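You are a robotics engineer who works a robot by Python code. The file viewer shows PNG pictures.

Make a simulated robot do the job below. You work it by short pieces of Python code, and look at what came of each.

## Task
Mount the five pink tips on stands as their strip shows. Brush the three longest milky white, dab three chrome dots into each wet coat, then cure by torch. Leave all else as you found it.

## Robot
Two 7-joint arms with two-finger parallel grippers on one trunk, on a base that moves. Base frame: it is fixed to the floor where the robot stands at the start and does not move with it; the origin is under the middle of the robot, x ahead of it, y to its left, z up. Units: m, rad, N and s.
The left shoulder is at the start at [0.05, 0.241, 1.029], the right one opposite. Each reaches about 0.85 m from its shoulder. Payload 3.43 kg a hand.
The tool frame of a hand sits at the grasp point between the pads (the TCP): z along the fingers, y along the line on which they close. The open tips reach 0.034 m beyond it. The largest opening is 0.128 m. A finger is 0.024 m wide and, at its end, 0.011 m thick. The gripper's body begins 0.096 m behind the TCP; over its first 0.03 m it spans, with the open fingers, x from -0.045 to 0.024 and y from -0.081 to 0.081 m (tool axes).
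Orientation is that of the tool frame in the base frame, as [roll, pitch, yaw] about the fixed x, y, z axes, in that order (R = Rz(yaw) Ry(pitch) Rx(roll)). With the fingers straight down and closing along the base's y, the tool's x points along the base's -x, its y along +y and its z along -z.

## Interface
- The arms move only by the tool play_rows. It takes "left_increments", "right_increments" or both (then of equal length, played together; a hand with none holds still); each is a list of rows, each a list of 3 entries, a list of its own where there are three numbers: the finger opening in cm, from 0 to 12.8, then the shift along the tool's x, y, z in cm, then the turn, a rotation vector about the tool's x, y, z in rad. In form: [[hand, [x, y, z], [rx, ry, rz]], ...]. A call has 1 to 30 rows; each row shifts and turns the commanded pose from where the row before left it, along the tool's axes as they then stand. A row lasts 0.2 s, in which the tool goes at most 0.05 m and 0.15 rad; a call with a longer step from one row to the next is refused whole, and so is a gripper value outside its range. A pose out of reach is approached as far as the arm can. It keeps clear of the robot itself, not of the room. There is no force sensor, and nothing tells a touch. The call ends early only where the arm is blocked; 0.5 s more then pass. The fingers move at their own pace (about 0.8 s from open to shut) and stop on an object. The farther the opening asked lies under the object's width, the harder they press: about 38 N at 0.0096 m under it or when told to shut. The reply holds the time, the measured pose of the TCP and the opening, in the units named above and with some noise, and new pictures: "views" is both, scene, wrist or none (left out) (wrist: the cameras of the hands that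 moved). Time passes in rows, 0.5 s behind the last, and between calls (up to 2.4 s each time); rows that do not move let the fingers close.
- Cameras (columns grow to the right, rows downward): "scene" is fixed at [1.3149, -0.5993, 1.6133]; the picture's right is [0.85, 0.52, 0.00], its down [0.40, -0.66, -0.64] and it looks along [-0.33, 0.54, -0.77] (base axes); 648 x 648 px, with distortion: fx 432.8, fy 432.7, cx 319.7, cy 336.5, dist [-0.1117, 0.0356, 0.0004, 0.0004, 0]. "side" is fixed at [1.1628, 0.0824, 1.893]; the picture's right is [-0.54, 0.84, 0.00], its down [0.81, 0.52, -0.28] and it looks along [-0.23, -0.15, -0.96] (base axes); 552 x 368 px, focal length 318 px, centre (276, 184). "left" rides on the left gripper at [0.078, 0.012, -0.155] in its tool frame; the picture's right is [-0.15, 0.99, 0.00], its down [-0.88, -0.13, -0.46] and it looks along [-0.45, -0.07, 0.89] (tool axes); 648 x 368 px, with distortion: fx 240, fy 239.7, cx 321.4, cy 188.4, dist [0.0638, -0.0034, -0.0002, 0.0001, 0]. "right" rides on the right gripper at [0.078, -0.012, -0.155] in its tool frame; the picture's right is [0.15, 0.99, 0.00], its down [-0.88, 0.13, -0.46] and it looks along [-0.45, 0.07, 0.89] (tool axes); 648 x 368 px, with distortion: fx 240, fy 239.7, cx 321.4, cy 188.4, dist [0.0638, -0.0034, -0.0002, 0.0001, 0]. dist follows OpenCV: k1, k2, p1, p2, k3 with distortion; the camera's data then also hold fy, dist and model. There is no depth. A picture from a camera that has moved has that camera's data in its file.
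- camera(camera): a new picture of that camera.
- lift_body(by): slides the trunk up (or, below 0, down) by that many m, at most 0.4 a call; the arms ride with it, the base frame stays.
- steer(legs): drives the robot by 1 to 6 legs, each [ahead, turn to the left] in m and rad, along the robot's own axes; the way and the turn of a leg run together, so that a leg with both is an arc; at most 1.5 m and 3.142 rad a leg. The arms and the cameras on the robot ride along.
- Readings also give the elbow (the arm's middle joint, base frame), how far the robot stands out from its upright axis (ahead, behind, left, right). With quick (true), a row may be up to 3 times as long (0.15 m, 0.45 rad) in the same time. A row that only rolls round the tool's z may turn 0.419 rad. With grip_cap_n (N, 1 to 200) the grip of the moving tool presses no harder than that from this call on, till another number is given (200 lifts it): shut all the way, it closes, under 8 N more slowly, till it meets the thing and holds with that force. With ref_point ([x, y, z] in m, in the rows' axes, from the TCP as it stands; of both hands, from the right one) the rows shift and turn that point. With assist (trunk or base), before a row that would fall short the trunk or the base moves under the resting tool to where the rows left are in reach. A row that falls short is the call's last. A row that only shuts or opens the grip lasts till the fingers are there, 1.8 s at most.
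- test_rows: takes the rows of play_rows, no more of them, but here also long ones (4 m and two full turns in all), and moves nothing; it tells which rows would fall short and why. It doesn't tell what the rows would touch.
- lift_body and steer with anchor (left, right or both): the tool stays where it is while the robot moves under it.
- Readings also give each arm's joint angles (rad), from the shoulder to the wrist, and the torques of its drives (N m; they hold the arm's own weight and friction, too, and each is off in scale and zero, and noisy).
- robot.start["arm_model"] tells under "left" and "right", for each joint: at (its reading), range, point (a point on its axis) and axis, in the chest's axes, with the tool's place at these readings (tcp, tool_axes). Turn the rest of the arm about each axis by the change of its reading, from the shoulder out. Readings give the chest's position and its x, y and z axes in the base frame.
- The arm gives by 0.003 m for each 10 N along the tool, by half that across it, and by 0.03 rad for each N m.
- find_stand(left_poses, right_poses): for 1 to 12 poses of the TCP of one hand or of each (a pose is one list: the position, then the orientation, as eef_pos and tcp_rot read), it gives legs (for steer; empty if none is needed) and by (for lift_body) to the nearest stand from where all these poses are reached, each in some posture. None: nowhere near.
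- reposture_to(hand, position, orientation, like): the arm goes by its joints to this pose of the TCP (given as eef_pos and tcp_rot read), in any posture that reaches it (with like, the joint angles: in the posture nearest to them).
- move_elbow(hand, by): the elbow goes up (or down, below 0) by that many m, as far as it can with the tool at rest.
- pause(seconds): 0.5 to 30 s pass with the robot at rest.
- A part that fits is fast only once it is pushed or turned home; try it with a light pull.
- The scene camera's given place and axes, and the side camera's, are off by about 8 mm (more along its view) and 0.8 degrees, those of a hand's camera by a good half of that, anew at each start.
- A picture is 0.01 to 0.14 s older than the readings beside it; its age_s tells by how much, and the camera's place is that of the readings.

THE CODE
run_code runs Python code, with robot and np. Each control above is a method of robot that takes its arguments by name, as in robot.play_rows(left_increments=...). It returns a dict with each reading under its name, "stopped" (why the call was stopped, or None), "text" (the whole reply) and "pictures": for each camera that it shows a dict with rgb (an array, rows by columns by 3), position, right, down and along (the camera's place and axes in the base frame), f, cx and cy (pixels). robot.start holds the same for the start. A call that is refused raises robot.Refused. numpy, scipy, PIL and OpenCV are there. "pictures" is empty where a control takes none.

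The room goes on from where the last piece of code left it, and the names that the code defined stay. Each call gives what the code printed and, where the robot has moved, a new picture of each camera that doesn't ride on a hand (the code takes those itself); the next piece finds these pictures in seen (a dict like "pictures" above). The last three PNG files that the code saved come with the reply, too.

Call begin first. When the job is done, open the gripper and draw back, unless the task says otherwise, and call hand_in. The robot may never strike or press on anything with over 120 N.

Request:
begin()

```text
The code runs in /workdir/runs/start0.
clock: 0.0
left_eef_pos: [0.5055, 0.2029, 0.957]
left_tcp_rot: [-3.141, 0.001, -3.139]
left_opening: 0.1279
left_joint angles: [1.738, 0.607, -1.295, 1.442, 1.669, -1.955, 0.874]
left_joint torques: [14.39, -1.15, 4.26, -1.01, 0.05, 0.0, 0.13]
left_elbow: [0.3111, 0.4032, 1.08]
right_eef_pos: [0.3981, -0.189, 0.9853]
right_tcp_rot: [3.141, 0.0, -3.141]
right_opening: 0.1281
right_joint angles: [1.791, 0.731, -1.203, 1.841, -1.25, 2.011, -1.929]
right_joint torques: [11.13, -0.12, 5.6, -1.55, 0.07, -0.03, 0.06]
right_elbow: [0.2859, -0.4338, 1.0903]
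trunk travel left (down, up): [-0.2, 0.201]
robot x, y, heading: [0.0022, 0.0013, -0.0]
stands out: [0.552, 0.28, 0.473, 0.503]
chest position: [0.0002, 0.0004, 1.0287]
chest axes: [[1.0, 0.0, 0.0], [0.0, 1.0, 0.0], [0.0, 0.0, 1.0]]
at 0 s; pictures: scene, side
```

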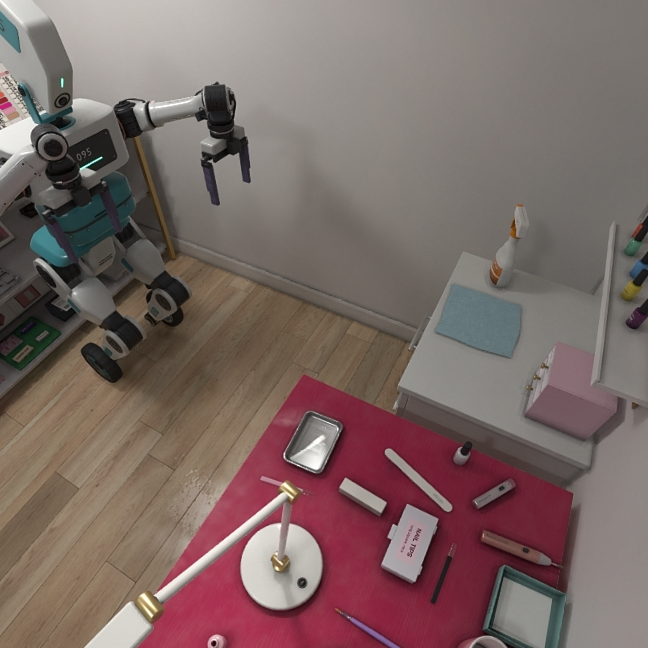

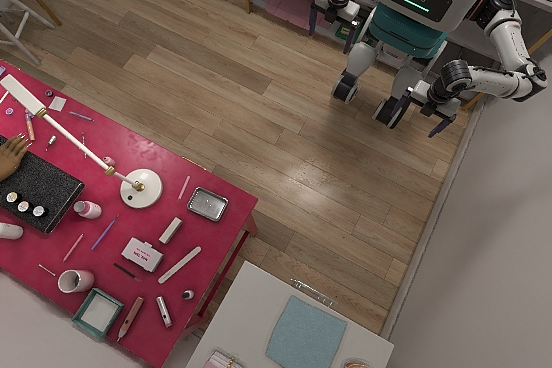

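```python
from PIL import Image
import cv2, time
print(robot.start.keys())
print(robot.start['text'])
print(robot.start['arm_model'])
for k,v in robot.start['pictures'].items():
    print(k,{a:(b if a!='rgb' else b.shape) for a,b in v.items()})
def save(img,name,s=2,box=None):
    im=Image.fromarray(img)
    if box: im=im.crop(box)
    im=im.resize((int(im.width*s),int(im.height*s)),Image.LANCZOS); im.save(name)
save(robot.start['pictures']['side']['rgb'],'a.png',4,(0,40,276,368))
print([m for m in dir(robot) if not m.startswith('_')])
```

```text
dict_keys(['stopped', 'text', 'clock', 'left_eef_pos', 'left_tcp_rot', 'left_opening', 'left_joint angles', 'left_joint torques', 'left_elbow', 'right_eef_pos', 'right_tcp_rot', 'right_opening', 'right_joint angles', 'right_joint torques', 'right_elbow', 'trunk travel left (down, up)', 'robot x, y, heading', 'stands out', 'chest position', 'chest axes', 'pictures', 'arm_model'])
clock: 0.0
left_eef_pos: [0.5055, 0.2029, 0.957]
left_tcp_rot: [-3.141, 0.001, -3.139]
left_opening: 0.1279
left_joint angles: [1.738, 0.607, -1.295, 1.442, 1.669, -1.955, 0.874]
left_joint torques: [14.39, -1.15, 4.26, -1.01, 0.05, 0.0, 0.13]
left_elbow: [0.3111, 0.4032, 1.08]
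right_eef_pos: [0.3981, -0.189, 0.9853]
right_tcp_rot: [3.141, 0.0, -3.141]
right_opening: 0.1281
right_joint angles: [1.791, 0.731, -1.203, 1.841, -1.25, 2.011, -1.929]
right_joint torques: [11.13, -0.12, 5.6, -1.55, 0.07, -0.03, 0.06]
right_elbow: [0.2859, -0.4338, 1.0903]
trunk travel left (down, up): [-0.2, 0.201]
robot x, y, heading: [0.0022, 0.0013, -0.0]
stands out: [0.552, 0.28, 0.473, 0.503]
chest position: [0.0002, 0.0004, 1.0287]
chest axes: [[1.0, 0.0, 0.0], [0.0, 1.0, 0.0], [0.0, 0.0, 1.0]]
{'left': {'at': [1.73905, 0.60807, -1.29556, 1.44182, 1.66836, -1.95459, 0.87371], 'range': [[-1.15192, 2.96706], [-0.40143, 2.56563], [-2.56563, 2.56563], [0.03491, 2.51327], [-2.86234, 2.86234], [-2.00713, 2.00713], [-3.00197, 3.00197]], 'point': [[0.05, 0.1767, 0.0], [0.05, 0.2411, 0.0], [0.1252, 0.2943, 0.0128], [0.3108, 0.4025, 0.0498], [0.3828, 0.3477, 0.0876], [0.5045, 0.2029, 0.164], [0.5045, 0.2029, 0.109]], 'axis': [[0.0, -1.0, 0.0], [-0.1675, 0.0, 0.9859], [-0.8091, -0.5713, -0.1374], [0.3143, -0.2231, -0.9228], [-0.5965, 0.7098, -0.3747], [-0.7656, -0.6433, 0.0002], [0.0, 0.0004, 1.0]], 'slides': [False, False, False, False, False, False, False], 'tcp': [0.5045, 0.2028, -0.072], 'tool_axes': [[-1.0, -0.0017, 0.0], [-0.0017, 1.0, -0.0004], [0.0, -0.0004, -1.0]]}, 'right': {'at': [1.79001, 0.73059, -1.2034, 1.84062, -1.24966, 2.00992, -1.92841], 'range': [[-1.15192, 2.96706], [-0.40143, 2.56563], [-2.56563, 2.56563], [0.03491, 2.51327], [-2.86234, 2.86234], [-2.00713, 2.00713], [-3.00197, 3.00197]], 'point': [[0.05, -0.1768, 0.0], [0.05, -0.2412, 0.0], [0.1176, -0.3032, 0.0151], [0.2859, -0.4341, 0.0599], [0.3332, -0.3619, 0.1065], [0.3978, -0.1889, 0.1932], [0.3978, -0.1889, 0.1382]], 'axis': [[0.0, -1.0, 0.0], [0.2175, 0.0, -0.9761], [0.7269, -0.6674, 0.162],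 [-0.4369, -0.2675, 0.8588], [0.3168, 0.8478, 0.4253], [-0.9367, 0.3501, -0.0001], [0.0001, 0.0001, -1.0]], 'slides': [False, False, False, False, False, False, False], 'tcp': [0.3978, -0.1889, -0.0428], 'tool_axes': [[-1.0, -0.0001, -0.0001], [-0.0001, 1.0, 0.0001], [0.0001, 0.0001, -1.0]]}}
scene {'position': array([ 1.3149, -0.5993,  1.6133]), 'right': array([0.8548, 0.519 , 0.    ]), 'down': array([ 0.4007, -0.6599, -0.6357]), 'along': array([-0.3299,  0.5433, -0.772 ]), 'f': 432.8, 'cx': 319.7, 'cy': 336.5, 'fy': 432.7, 'dist': array([-0.1117,  0.0356,  0.0004,  0.0004,  0.    ]), 'model': 'radial', 'age_s': 0.091, 'rgb': (648, 648, 3)}
right {'position': array([ 0.3196, -0.2003,  1.1411]), 'right': array([-1.469e-01,  9.891e-01, -5.000e-04]), 'down': array([0.8803, 0.1309, 0.456 ]), 'along': array([ 0.4511,  0.0666, -0.89  ]), 'f': 240.0, 'cx': 321.4, 'cy': 188.4, 'fy': 239.7, 'dist': array([ 0.0638, -0.0034, -0.0002,  0.0001,  0.    ]), 'model': 'radial', 'age_s': 0.046, 'rgb': (368, 648, 3)}
left {'position': array([0.4259, 0.215 , 1.1128]), 'right': array([0.1453, 0.9894, 0.001 ]), 'down': array([ 0.8802, -0.1297,  0.4565]), 'along': array([ 0.4517, -0.0654, -0.8897]), 'f': 240.0, 'cx': 321.4, 'cy': 188.4, 'fy': 239.7, 'dist': array([ 0.0638, -0.0034, -0.0002,  0.0001,  0.    ]), 'model': 'radial', 'age_s': 0.027, 'rgb': (368, 648, 3)}
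side {'position': array([1.1628, 0.0824, 1.893 ]), 'right': array([-0.5438,  0.8392,  0.    ]), 'down': array([ 0.8069,  0.5228, -0.275 ]), 'along': array([-0.2308, -0.1496, -0.9614]), 'f': 317.7, 'cx': 276.0, 'cy': 184.0, 'age_s': 0.065, 'rgb': (368, 552, 3)}
['Refused', 'start']
at 0 s; pictures: a.png
```

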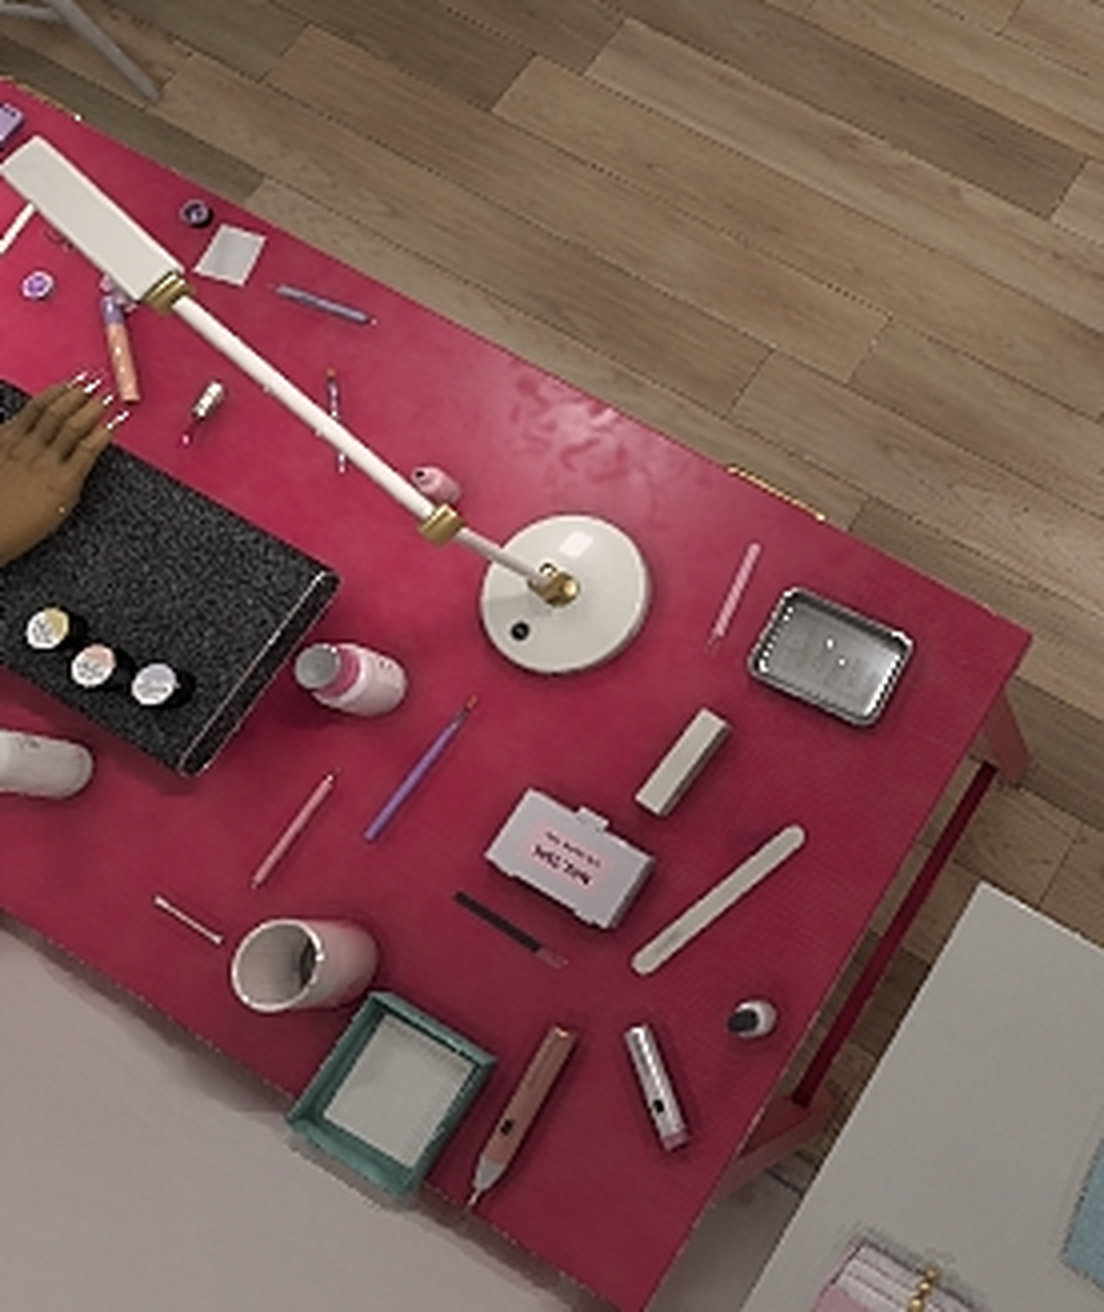

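```python
from scipy.spatial.transform import Rotation as Rot
def ray(c,u,v):
    K=np.array([[c['f'],0,c['cx']],[0,c.get('fy',c['f']),c['cy']],[0,0,1.]])
    d=np.array(c.get('dist',np.zeros(5)),float)
    p=cv2.undistortPointsIter(np.array([[[u,v]]],float),K,d,None,None,(3,50,1e-9))[0,0]
    r=p[0]*np.array(c['right'])+p[1]*np.array(c['down'])+np.array(c['along'])
    return np.array(c['position']),r/np.linalg.norm(r)
def onz(c,u,v,z):
    o,r=ray(c,u,v); return o+r*(z-o[2])/r[2]
def tri(*obs):
    A=np.zeros((3,3));b=np.zeros(3);rs=[]
    for c,u,v in obs:
        o,r=ray(c,u,v);M=np.eye(3)-np.outer(r,r);A+=M;b+=M@o;rs.append((o,M))
    p=np.linalg.solve(A,b)
    return p,[round(float(np.linalg.norm(M@(p-o))),4) for o,M in rs]
def proj(c,P):
    P=np.atleast_2d(P)-np.array(c['position'])
    x=P@c['right']/(P@c['along']);y=P@c['down']/(P@c['along'])
    k1,k2,p1,p2,k3=c.get('dist',np.zeros(5))
    r2=x*x+y*y;g=1+k1*r2+k2*r2*r2
    xd=x*g+2*p1*x*y+p2*(r2+2*x*x);yd=y*g+p1*(r2+2*y*y)+2*p2*x*y
    return np.squeeze(np.c_[c['f']*xd+c['cx'],c.get('fy',c['f'])*yd+c['cy']])
np.set_printoptions(precision=4,suppress=True,linewidth=160)
S0=robot.start['pictures'];sc=S0['scene'];sd=S0['side']
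print('corner',tri((sc,303,376),(sd,258,199)))
print('lampbtn',tri((sc,302,583),(sd,130,198)))
print('lamp elbow',tri((sc,289,491),(sd,110,171)))
print('lamp head j',tri((sc,149,606),(sd,41,112.5)))
z=tri((sc,303,376),(sd,258,199))[0][2]
for n,(u,v) in dict(edge=(2,59),pad=(57,104),jar=(49,93),dot=(81,116),torch=(30,128),mat=(84,184),hand=(25,140),pol=(109,161)).items(): print(n,onz(sd,u,v,z))
save(np.vstack([S0['left']['rgb'],S0['right']['rgb']]),'b.png',1.5)
```

```text
corner (array([ 0.9747, -0.1191,  0.7518]), [0.0015, 0.0015])
lampbtn (array([ 1.223 , -0.503 ,  0.7818]), [0.0023, 0.0023])
lamp elbow (array([ 1.1798, -0.4519,  1.0605]), [0.0008, 0.0008])
lamp head j (array([ 1.1544, -0.6402,  1.1611]), [0.0001, 0.0001])
edge [ 1.0568 -1.3609  0.7518]
pad [ 1.0872 -1.0173  0.7518]
jar [ 1.0679 -1.0799  0.7518]
dot [ 1.0746 -0.8996  0.7518]
torch [ 1.2229 -1.0321  0.7518]
mat [ 1.2789 -0.6972  0.7518]
hand [ 1.2704 -1.0115  0.7518]
pol [ 1.1587 -0.6795  0.7518]
at 0 s; pictures: b.png
```

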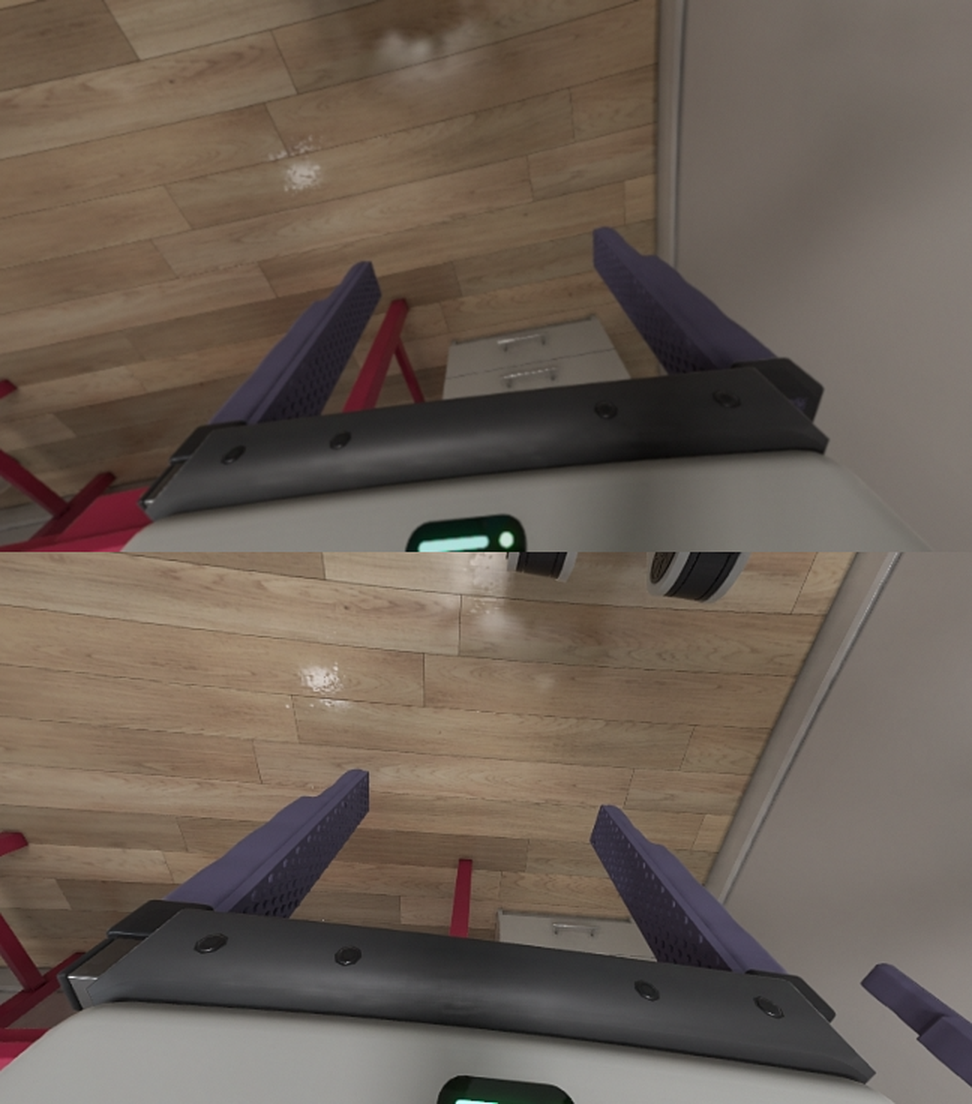

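```python
import pickle
ST={'r':robot.start}
def upd(r):
    if 'left_eef_pos' in r: ST['r']=r
    if r.get('stopped'): print('STOPPED:',r['stopped'])
    return r
def pose(h):
    r=ST['r'];return np.array(r[h+'_eef_pos']),Rot.from_euler('xyz',r[h+'_tcp_rot']).as_matrix()
GR={'left':12.8,'right':12.8}
def mkrows(p0,R0,p1,R1,g,v=0.04,w=0.12,n=None):
    rv=Rot.from_matrix(R0.T@R1).as_rotvec()
    if n is None: n=int(max(1,np.ceil(np.linalg.norm(p1-p0)/v),np.ceil(np.linalg.norm(rv)/w)))
    rows=[];R=R0.copy();dR=Rot.from_rotvec(rv/n).as_matrix()
    for i in range(n):
        rows.append([float(g),(R.T@(p1-p0)/n*100).tolist(),(rv/n).tolist()]);R=R@dR
    return rows
def play(h,rows,**k):
    k.setdefault('views','none')
    for i in range(0,len(rows),30):
        r=upd(robot.play_rows(**{h+'_increments':rows[i:i+30]},**k))
        if r.get('stopped'): break
    return r
def test(h,p1,R1):
    p0,R0=pose(h)
    rows=mkrows(p0,R0,np.array(p1,float),R1,GR[h])
    if len(rows)>30: rows=mkrows(p0,R0,np.array(p1,float),R1,GR[h],n=30)
    return robot.test_rows(**{h+'_increments':rows})
def move(h,p1=None,R1=None,g=None,v=0.04,w=0.12,**k):
    p0,R0=pose(h)
    if p1 is None:p1=p0
    if R1 is None:R1=R0
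    if g is not None: GR[h]=g
    return play(h,mkrows(p0,R0,np.array(p1,float),R1,GR[h],v,w),**k)
def Rz(a): return Rot.from_euler('z',a,degrees=True).as_matrix()
def Ry(a): return Rot.from_euler('y',a,degrees=True).as_matrix()
def Rx(a): return Rot.from_euler('x',a,degrees=True).as_matrix()
RD=np.diag([-1.,1,-1])
def ori(yaw=0,pitch=0,roll=0):
    # yaw: heading; pitch: fingers lean forward from straight down; roll about the tool z
    return Rz(yaw)@Ry(-pitch)@RD@Rz(roll)
def cam(n):
    r=robot.camera(camera=n); upd(r); return r['pictures'][n]
def st():
    r=ST['r']
    for k in ['clock','left_eef_pos','left_tcp_rot','left_opening','left_joint angles','left_elbow','right_eef_pos','right_tcp_rot','right_opening','right_joint angles','right_elbow','robot x, y, heading','chest position','stands out']: print(k,r.get(k))
print(onz(sd,38,64,0),onz(sd,52,26,0),onz(sd,4,78,1.16),onz(sc,172,258,0),onz(sc,5,395,0))
print(test('right',[0.42,-0.3,1.1],ori(-60,35))['text'])
```

```text
[ 0.8798 -2.0716  0.    ] [ 0.592  -2.2161  0.    ] [ 1.1338 -0.7963  1.16  ] [-0.4117  0.5957  0.    ] [-0.4259 -0.5072  0.    ]
every row is in reach
at 0 s; pictures: scene, side
```

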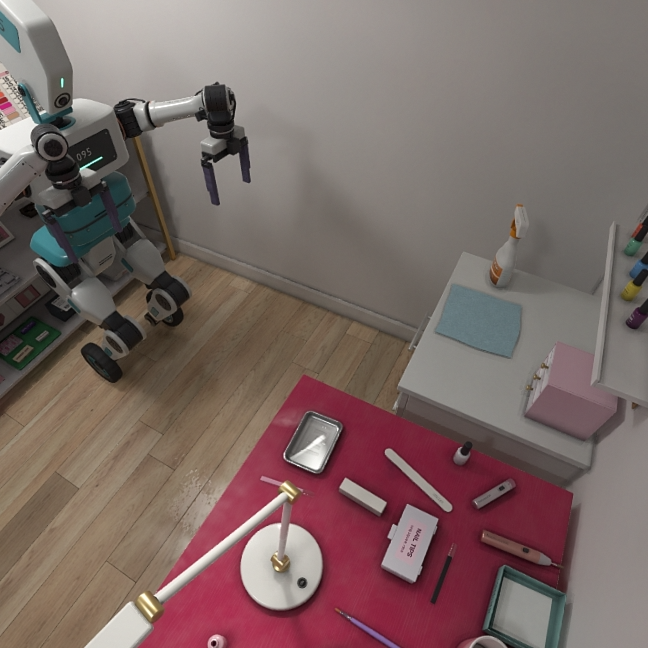

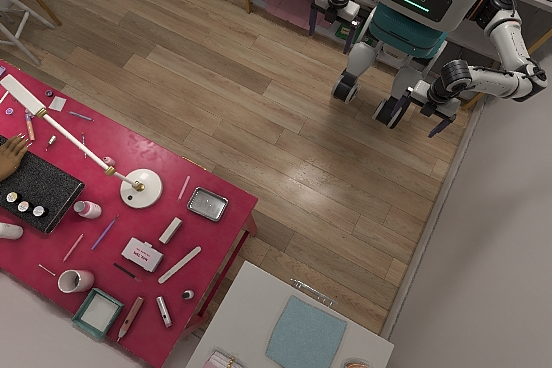

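```python
r=move('right',[0.45,-0.3,1.15],ori(-60,48))
st()
c=cam('right');save(c['rgb'][::-1,::-1],'a.png',2)
```

```text
clock 2.7
left_eef_pos [0.5056, 0.2029, 0.9569]
left_tcp_rot [-3.141, 0.001, -3.139]
left_opening 0.1279
left_joint angles [1.74, 0.607, -1.295, 1.442, 1.669, -1.955, 0.874]
left_elbow [0.3124, 0.4011, 1.0758]
right_eef_pos [0.4505, -0.3018, 1.1519]
right_tcp_rot [-3.137, 0.835, 2.095]
right_opening 0.1281
right_joint angles [2.602, 0.569, -1.97, 1.71, -1.525, 2.021, -1.319]
right_elbow [0.1978, -0.395, 1.2552]
robot x, y, heading [0.0022, 0.0013, -0.0]
chest position [0.0003, 0.0003, 1.0285]
stands out [0.553, 0.28, 0.472, 0.462]
at 3 s; pictures: scene, side, a.png
```

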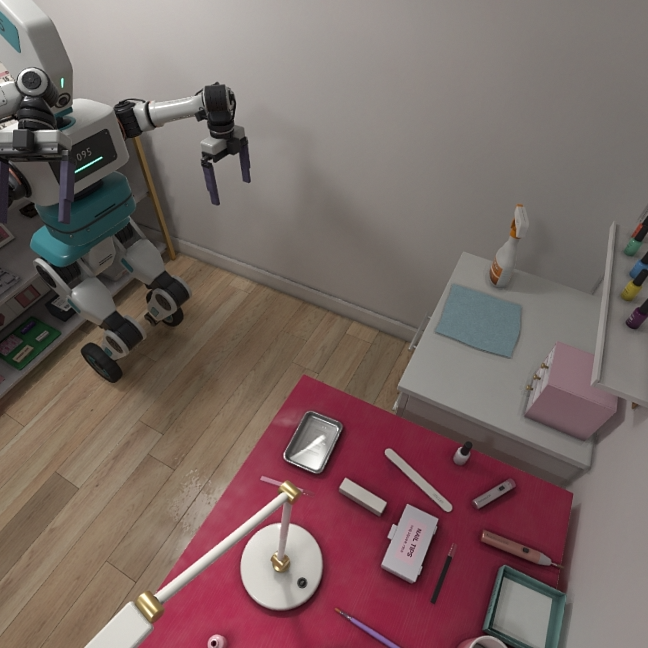

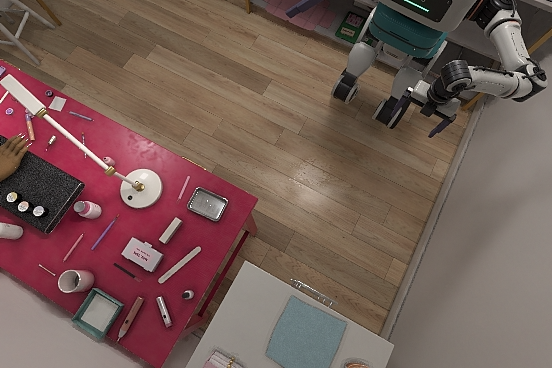

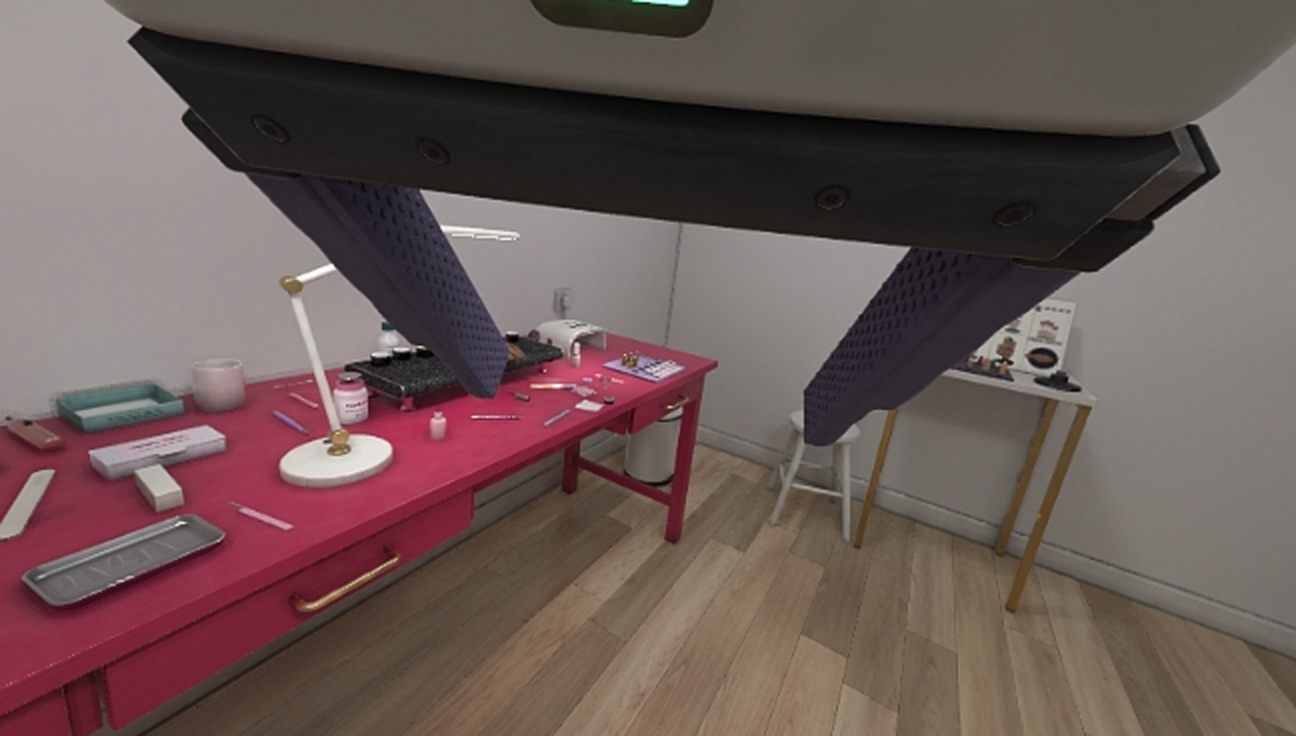

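```python
print(onz(c,647-717/2,367-360/2,0.752),onz(c,647-645/2,367-368/2,0.76))
move('right',[0.42,-0.2,1.0],ori(0,0))
r=upd(robot.lift_body(by=0.1))
r=upd(robot.steer(legs=[[0.22,0],[0,-1.37],[1.22,0],[0,1.43]]))
st()
```

```text
[ 1.1045 -1.7185  0.752 ] [ 1.1861 -1.3777  0.76  ]
clock 21.8
left_eef_pos [0.9594, -0.9743, 1.0571]
left_tcp_rot [-3.142, -0.001, -3.065]
left_opening 0.1279
left_joint angles [1.735, 0.609, -1.29, 1.445, 1.665, -1.957, 0.876]
left_elbow [0.752, -0.7907, 1.1782]
right_eef_pos [0.9033, -1.3819, 1.0983]
right_tcp_rot [-3.138, 0.003, -3.066]
right_opening 0.1281
right_joint angles [2.272, 0.73, -1.824, 1.742, -1.033, 1.71, -2.159]
right_elbow [0.7426, -1.6293, 1.285]
robot x, y, heading [0.4739, -1.2187, 0.077]
chest position [0.4724, -1.2153, 1.1285]
stands out [0.552, 0.28, 0.473, 0.501]
at 22 s; pictures: scene, side
```

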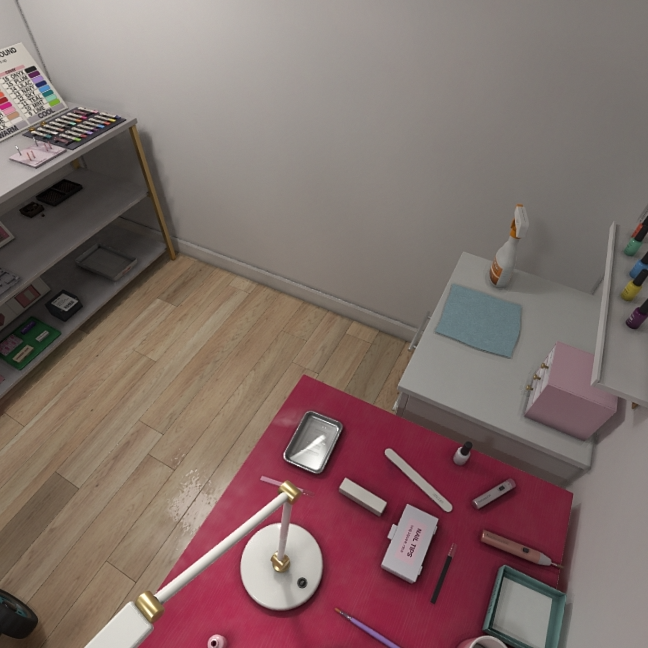

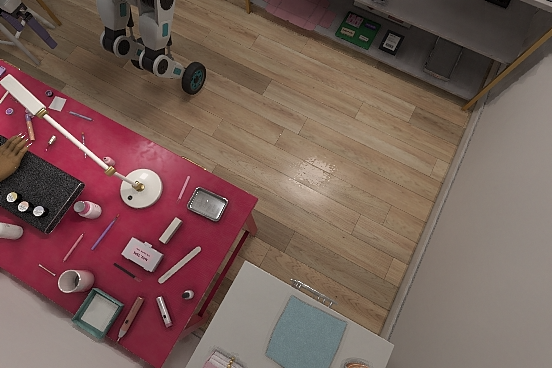

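```python
print(test('right',[1.1,-1.3,0.93],ori(4,0))['text'])
r=move('right',[1.1,-1.3,0.95],ori(4,0))
st()
c=cam('right');save(c['rgb'][::-1,::-1],'a.png',2.4)
```

```text
every row is in reach
clock 23.9
left_eef_pos [0.9593, -0.9742, 1.0571]
left_tcp_rot [-3.142, -0.001, -3.065]
left_opening 0.1279
left_joint angles [1.735, 0.609, -1.29, 1.445, 1.665, -1.957, 0.876]
left_elbow [0.752, -0.7907, 1.1782]
right_eef_pos [1.1007, -1.2984, 0.951]
right_tcp_rot [3.139, 0.001, -3.073]
right_opening 0.1281
right_joint angles [1.785, 0.148, -1.894, 0.728, -1.215, 1.539, -2.595]
right_elbow [0.8457, -1.4566, 1.1877]
robot x, y, heading [0.4738, -1.2187, 0.077]
chest position [0.4724, -1.2153, 1.1287]
stands out [0.668, 0.28, 0.473, 0.339]
at 24 s; pictures: scene, side, a.png
```

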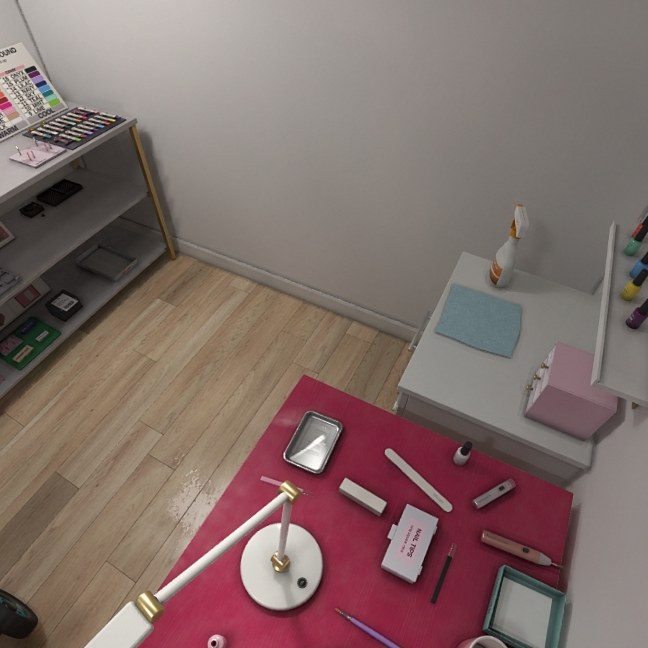

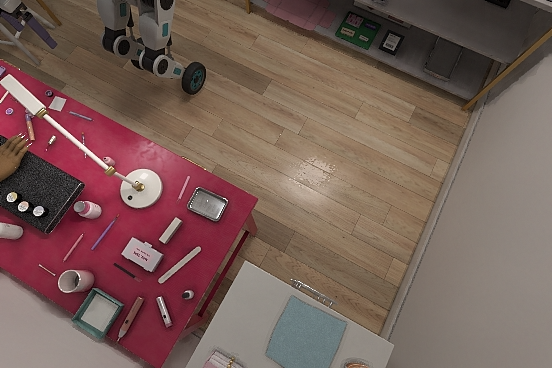

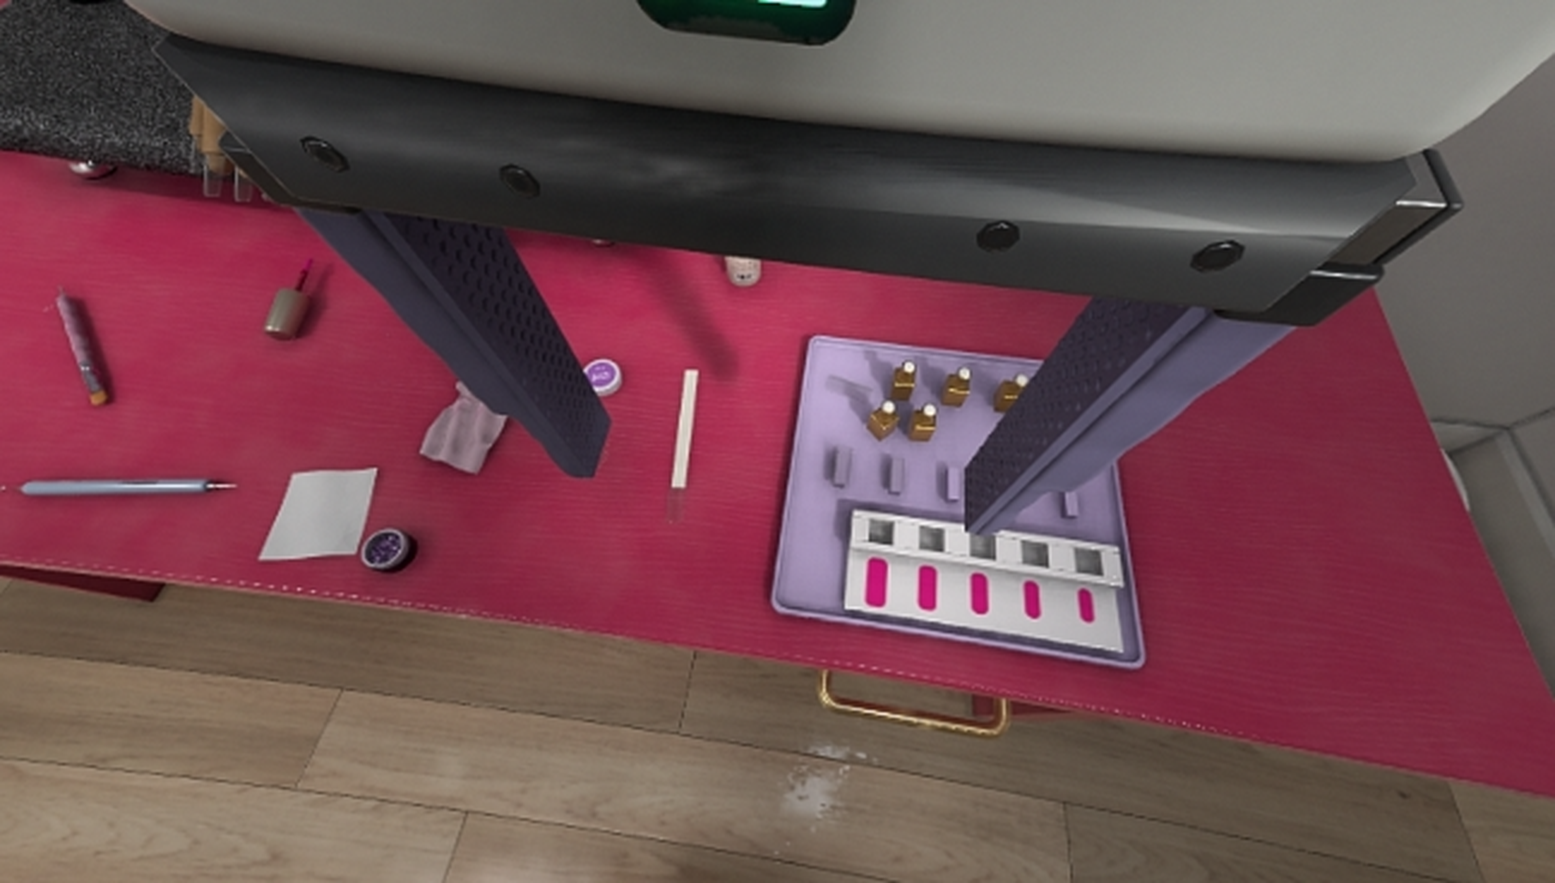

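```python
def px(c,x,y,s,box=(0,0)):  # flipped+scaled picture coordinates -> raw pixel
    return 647-((x+0.5)/s-0.5+box[0]),367-((y+0.5)/s-0.5+box[1])
for n,p in dict(t1=(812,337),t2=(772,610),t3=(1143,665),strip=(980,545),stand=(920,420),e1=(0,570),e2=(1550,790)).items(): print(n,onz(c,*px(c,*p,2.4),0.755))
move('right',[1.0,-1.38,0.98],ori(4,0))
upd(robot.steer(legs=[[0.13,0]]))
move('right',[1.15,-1.41,0.87],ori(4,0))
st()
c=cam('right');save(c['rgb'][::-1,::-1],'a.png',2.4)
```

```text
t1 [ 1.2809 -1.2821  0.755 ]
t2 [ 1.0827 -1.2963  0.755 ]
t3 [ 1.0999 -1.5018  0.755 ]
strip [ 1.148  -1.4126  0.755 ]
stand [ 1.2276 -1.3679  0.755 ]
e1 [ 1.0205 -0.8657  0.755 ]
e2 [ 1.0882 -1.6781  0.755 ]
clock 27.9
left_eef_pos [1.0886, -0.9642, 1.0561]
left_tcp_rot [-3.142, -0.001, -3.064]
left_opening 0.1279
left_joint angles [1.737, 0.607, -1.29, 1.443, 1.667, -1.958, 0.874]
left_elbow [0.8815, -0.778, 1.1745]
right_eef_pos [1.1496, -1.4099, 0.8694]
right_tcp_rot [3.141, -0.001, -3.07]
right_opening 0.1281
right_joint angles [1.812, 0.675, -2.019, 1.457, -1.342, 1.304, -2.426]
right_elbow [0.9319, -1.6025, 1.1806]
robot x, y, heading [0.6021, -1.2065, 0.075]
chest position [0.6021, -1.2047, 1.1284]
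stands out [0.579, 0.28, 0.473, 0.493]
at 28 s; pictures: scene, side, a.png
```

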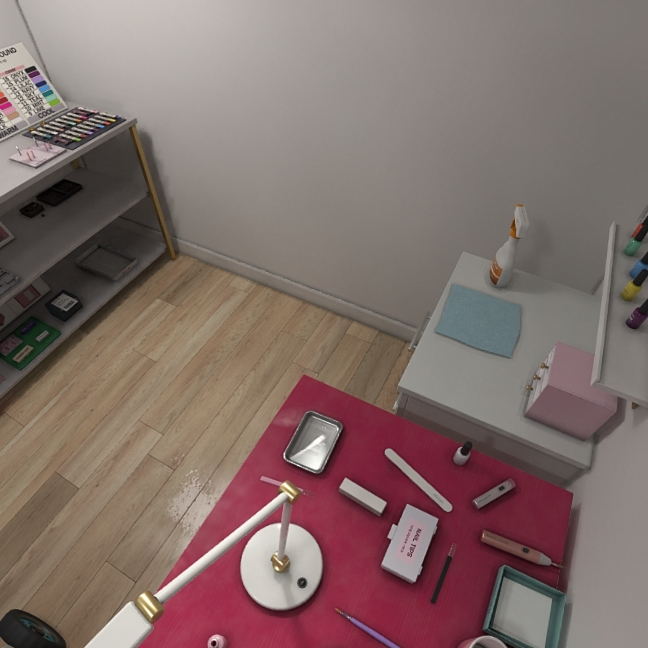

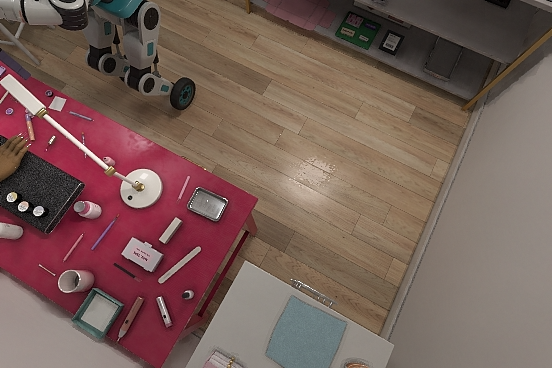

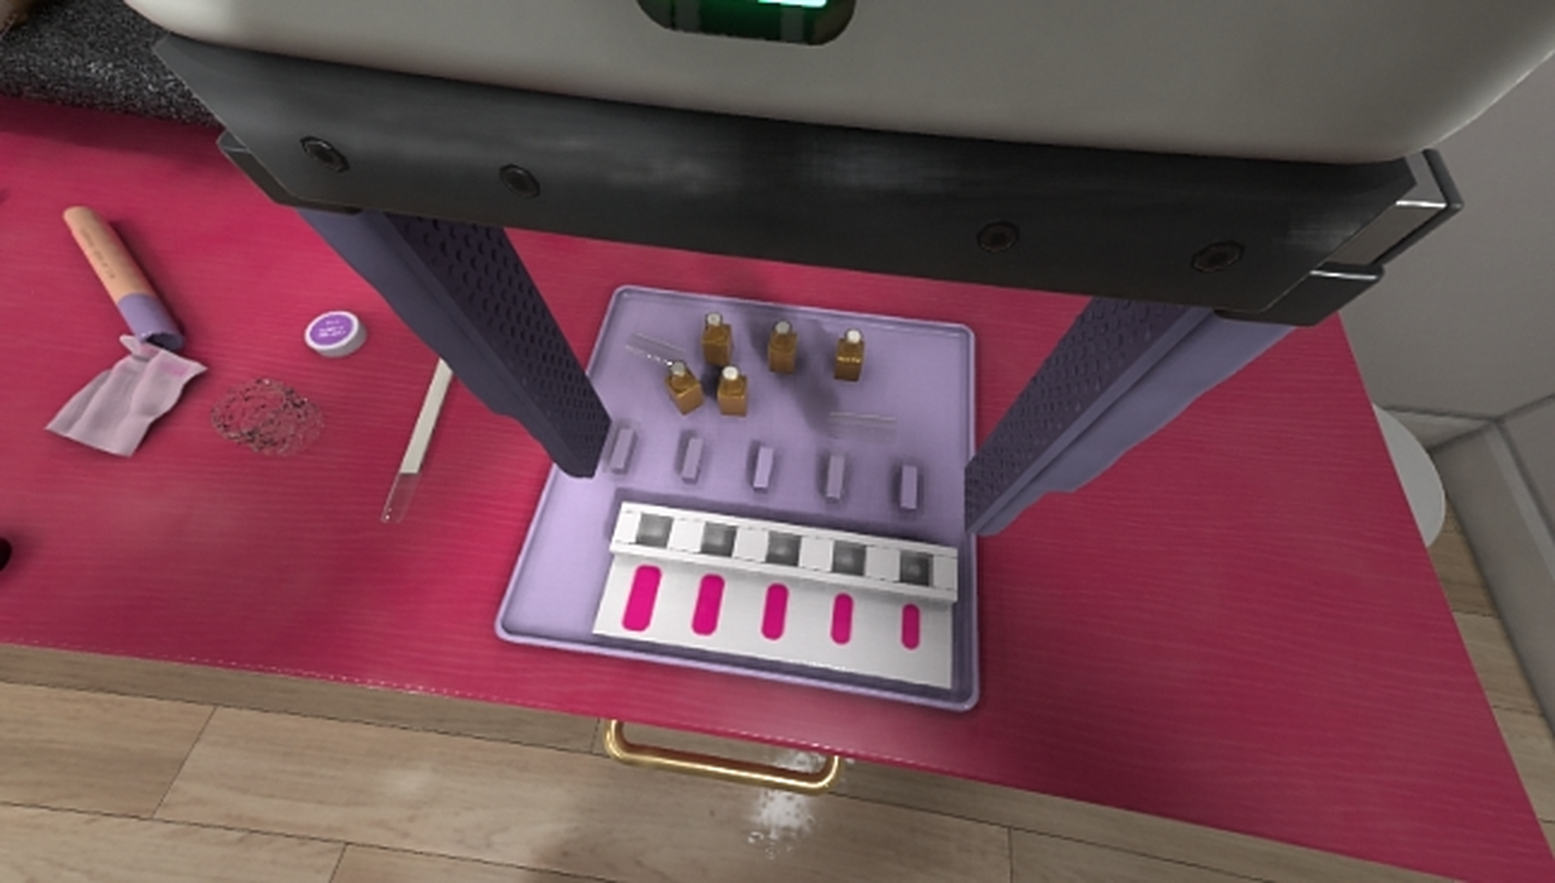

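```python
save(c['rgb'][::-1,::-1],'a.png',6,(200,105,420,300))
save(seen['scene']['rgb'],'b.png',7,(0,40,160,200))
```

```text
at 28 s; pictures: a.png, b.png
```

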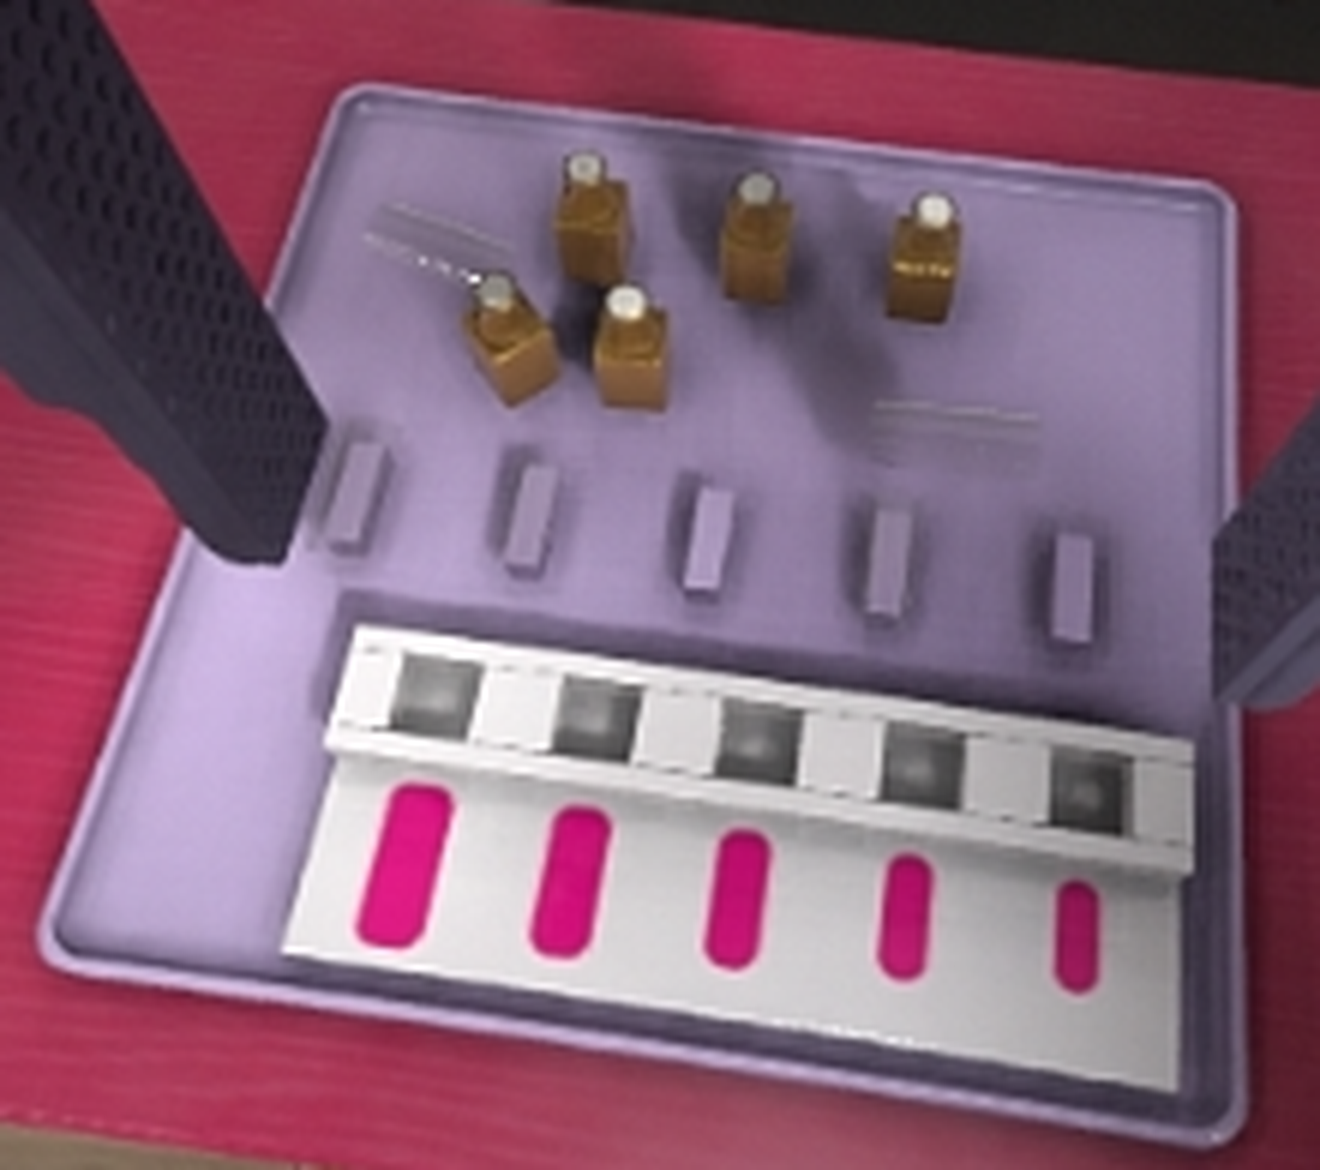

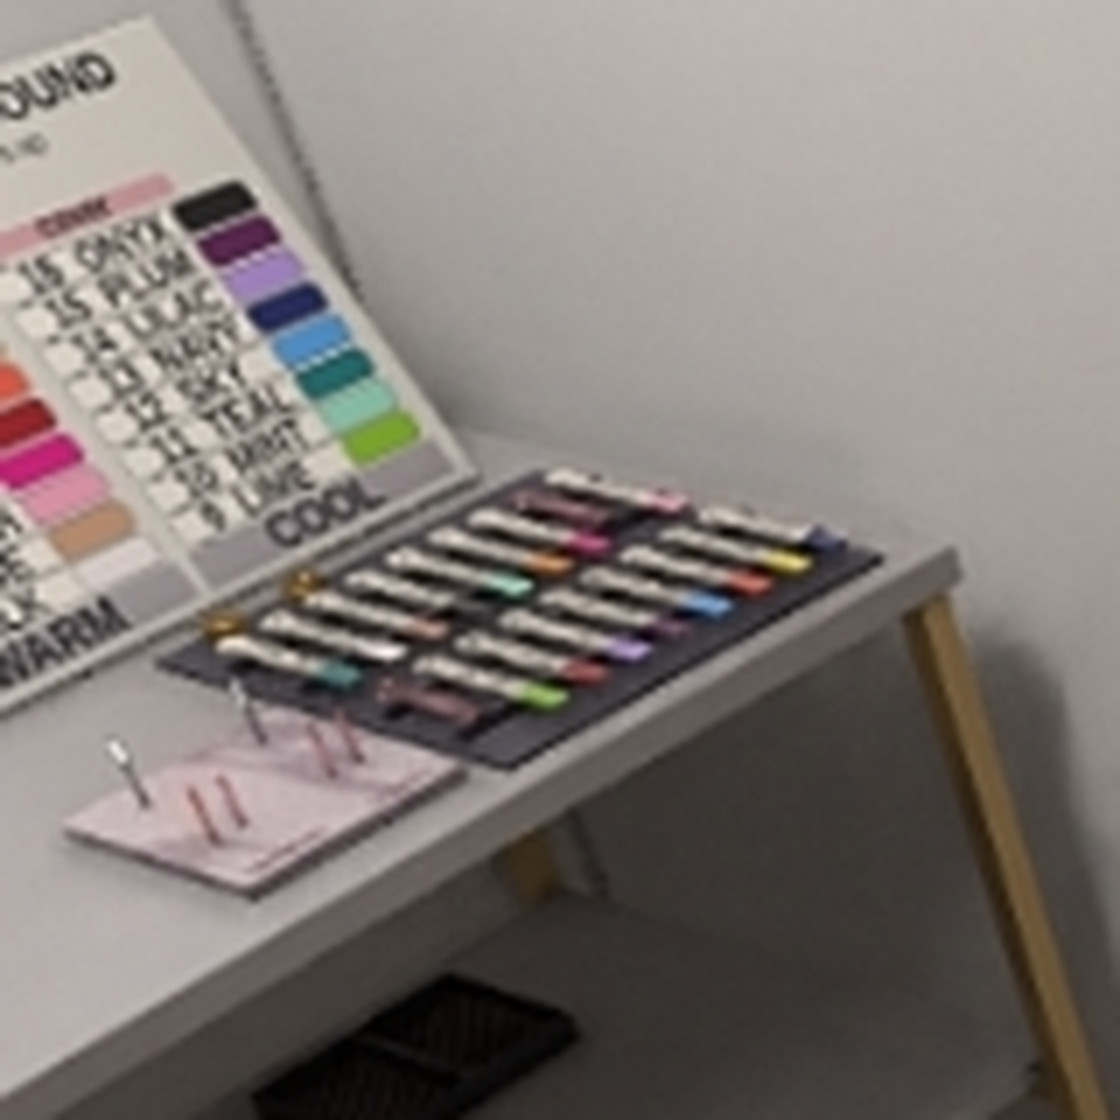

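```python
move('right',[1.05,-1.45,1.05],ori(4,0))
print(test('right',[0.85,-1.7,1.15],ori(-100,35))['text'])
move('right',[0.85,-1.7,1.15],ori(-100,35))
st()
c=cam('right');save(c['rgb'][::-1,::-1],'a.png',2.4)
```

```text
right hand would fall short: row 9, 10, 11, 12, 13, 14, 15, 16 (row 9: joint 1, 6 at its end (1 is at the shoulder); short by 0.003 m and 0.017 rad; another posture of the arm reaches the last pose; with assist the robot looks for a place from which the rows are in reach)
clock 31.8
left_eef_pos [1.0888, -0.9641, 1.0561]
left_tcp_rot [-3.142, -0.001, -3.064]
left_opening 0.1279
left_joint angles [1.742, 0.606, -1.288, 1.438, 1.669, -1.963, 0.874]
left_elbow [0.88, -0.7822, 1.1748]
right_eef_pos [0.939, -1.5868, 1.1056]
right_tcp_rot [-2.987, 0.345, 2.247]
right_opening 0.1281
right_joint angles [2.95, 1.203, -2.368, 2.152, -1.267, 2.019, -1.415]
right_elbow [0.7298, -1.7223, 1.2453]
robot x, y, heading [0.6021, -1.2065, 0.075]
chest position [0.6011, -1.206, 1.1254]
stands out [0.552, 0.28, 0.472, 0.596]
at 32 s; pictures: scene, side, a.png
```

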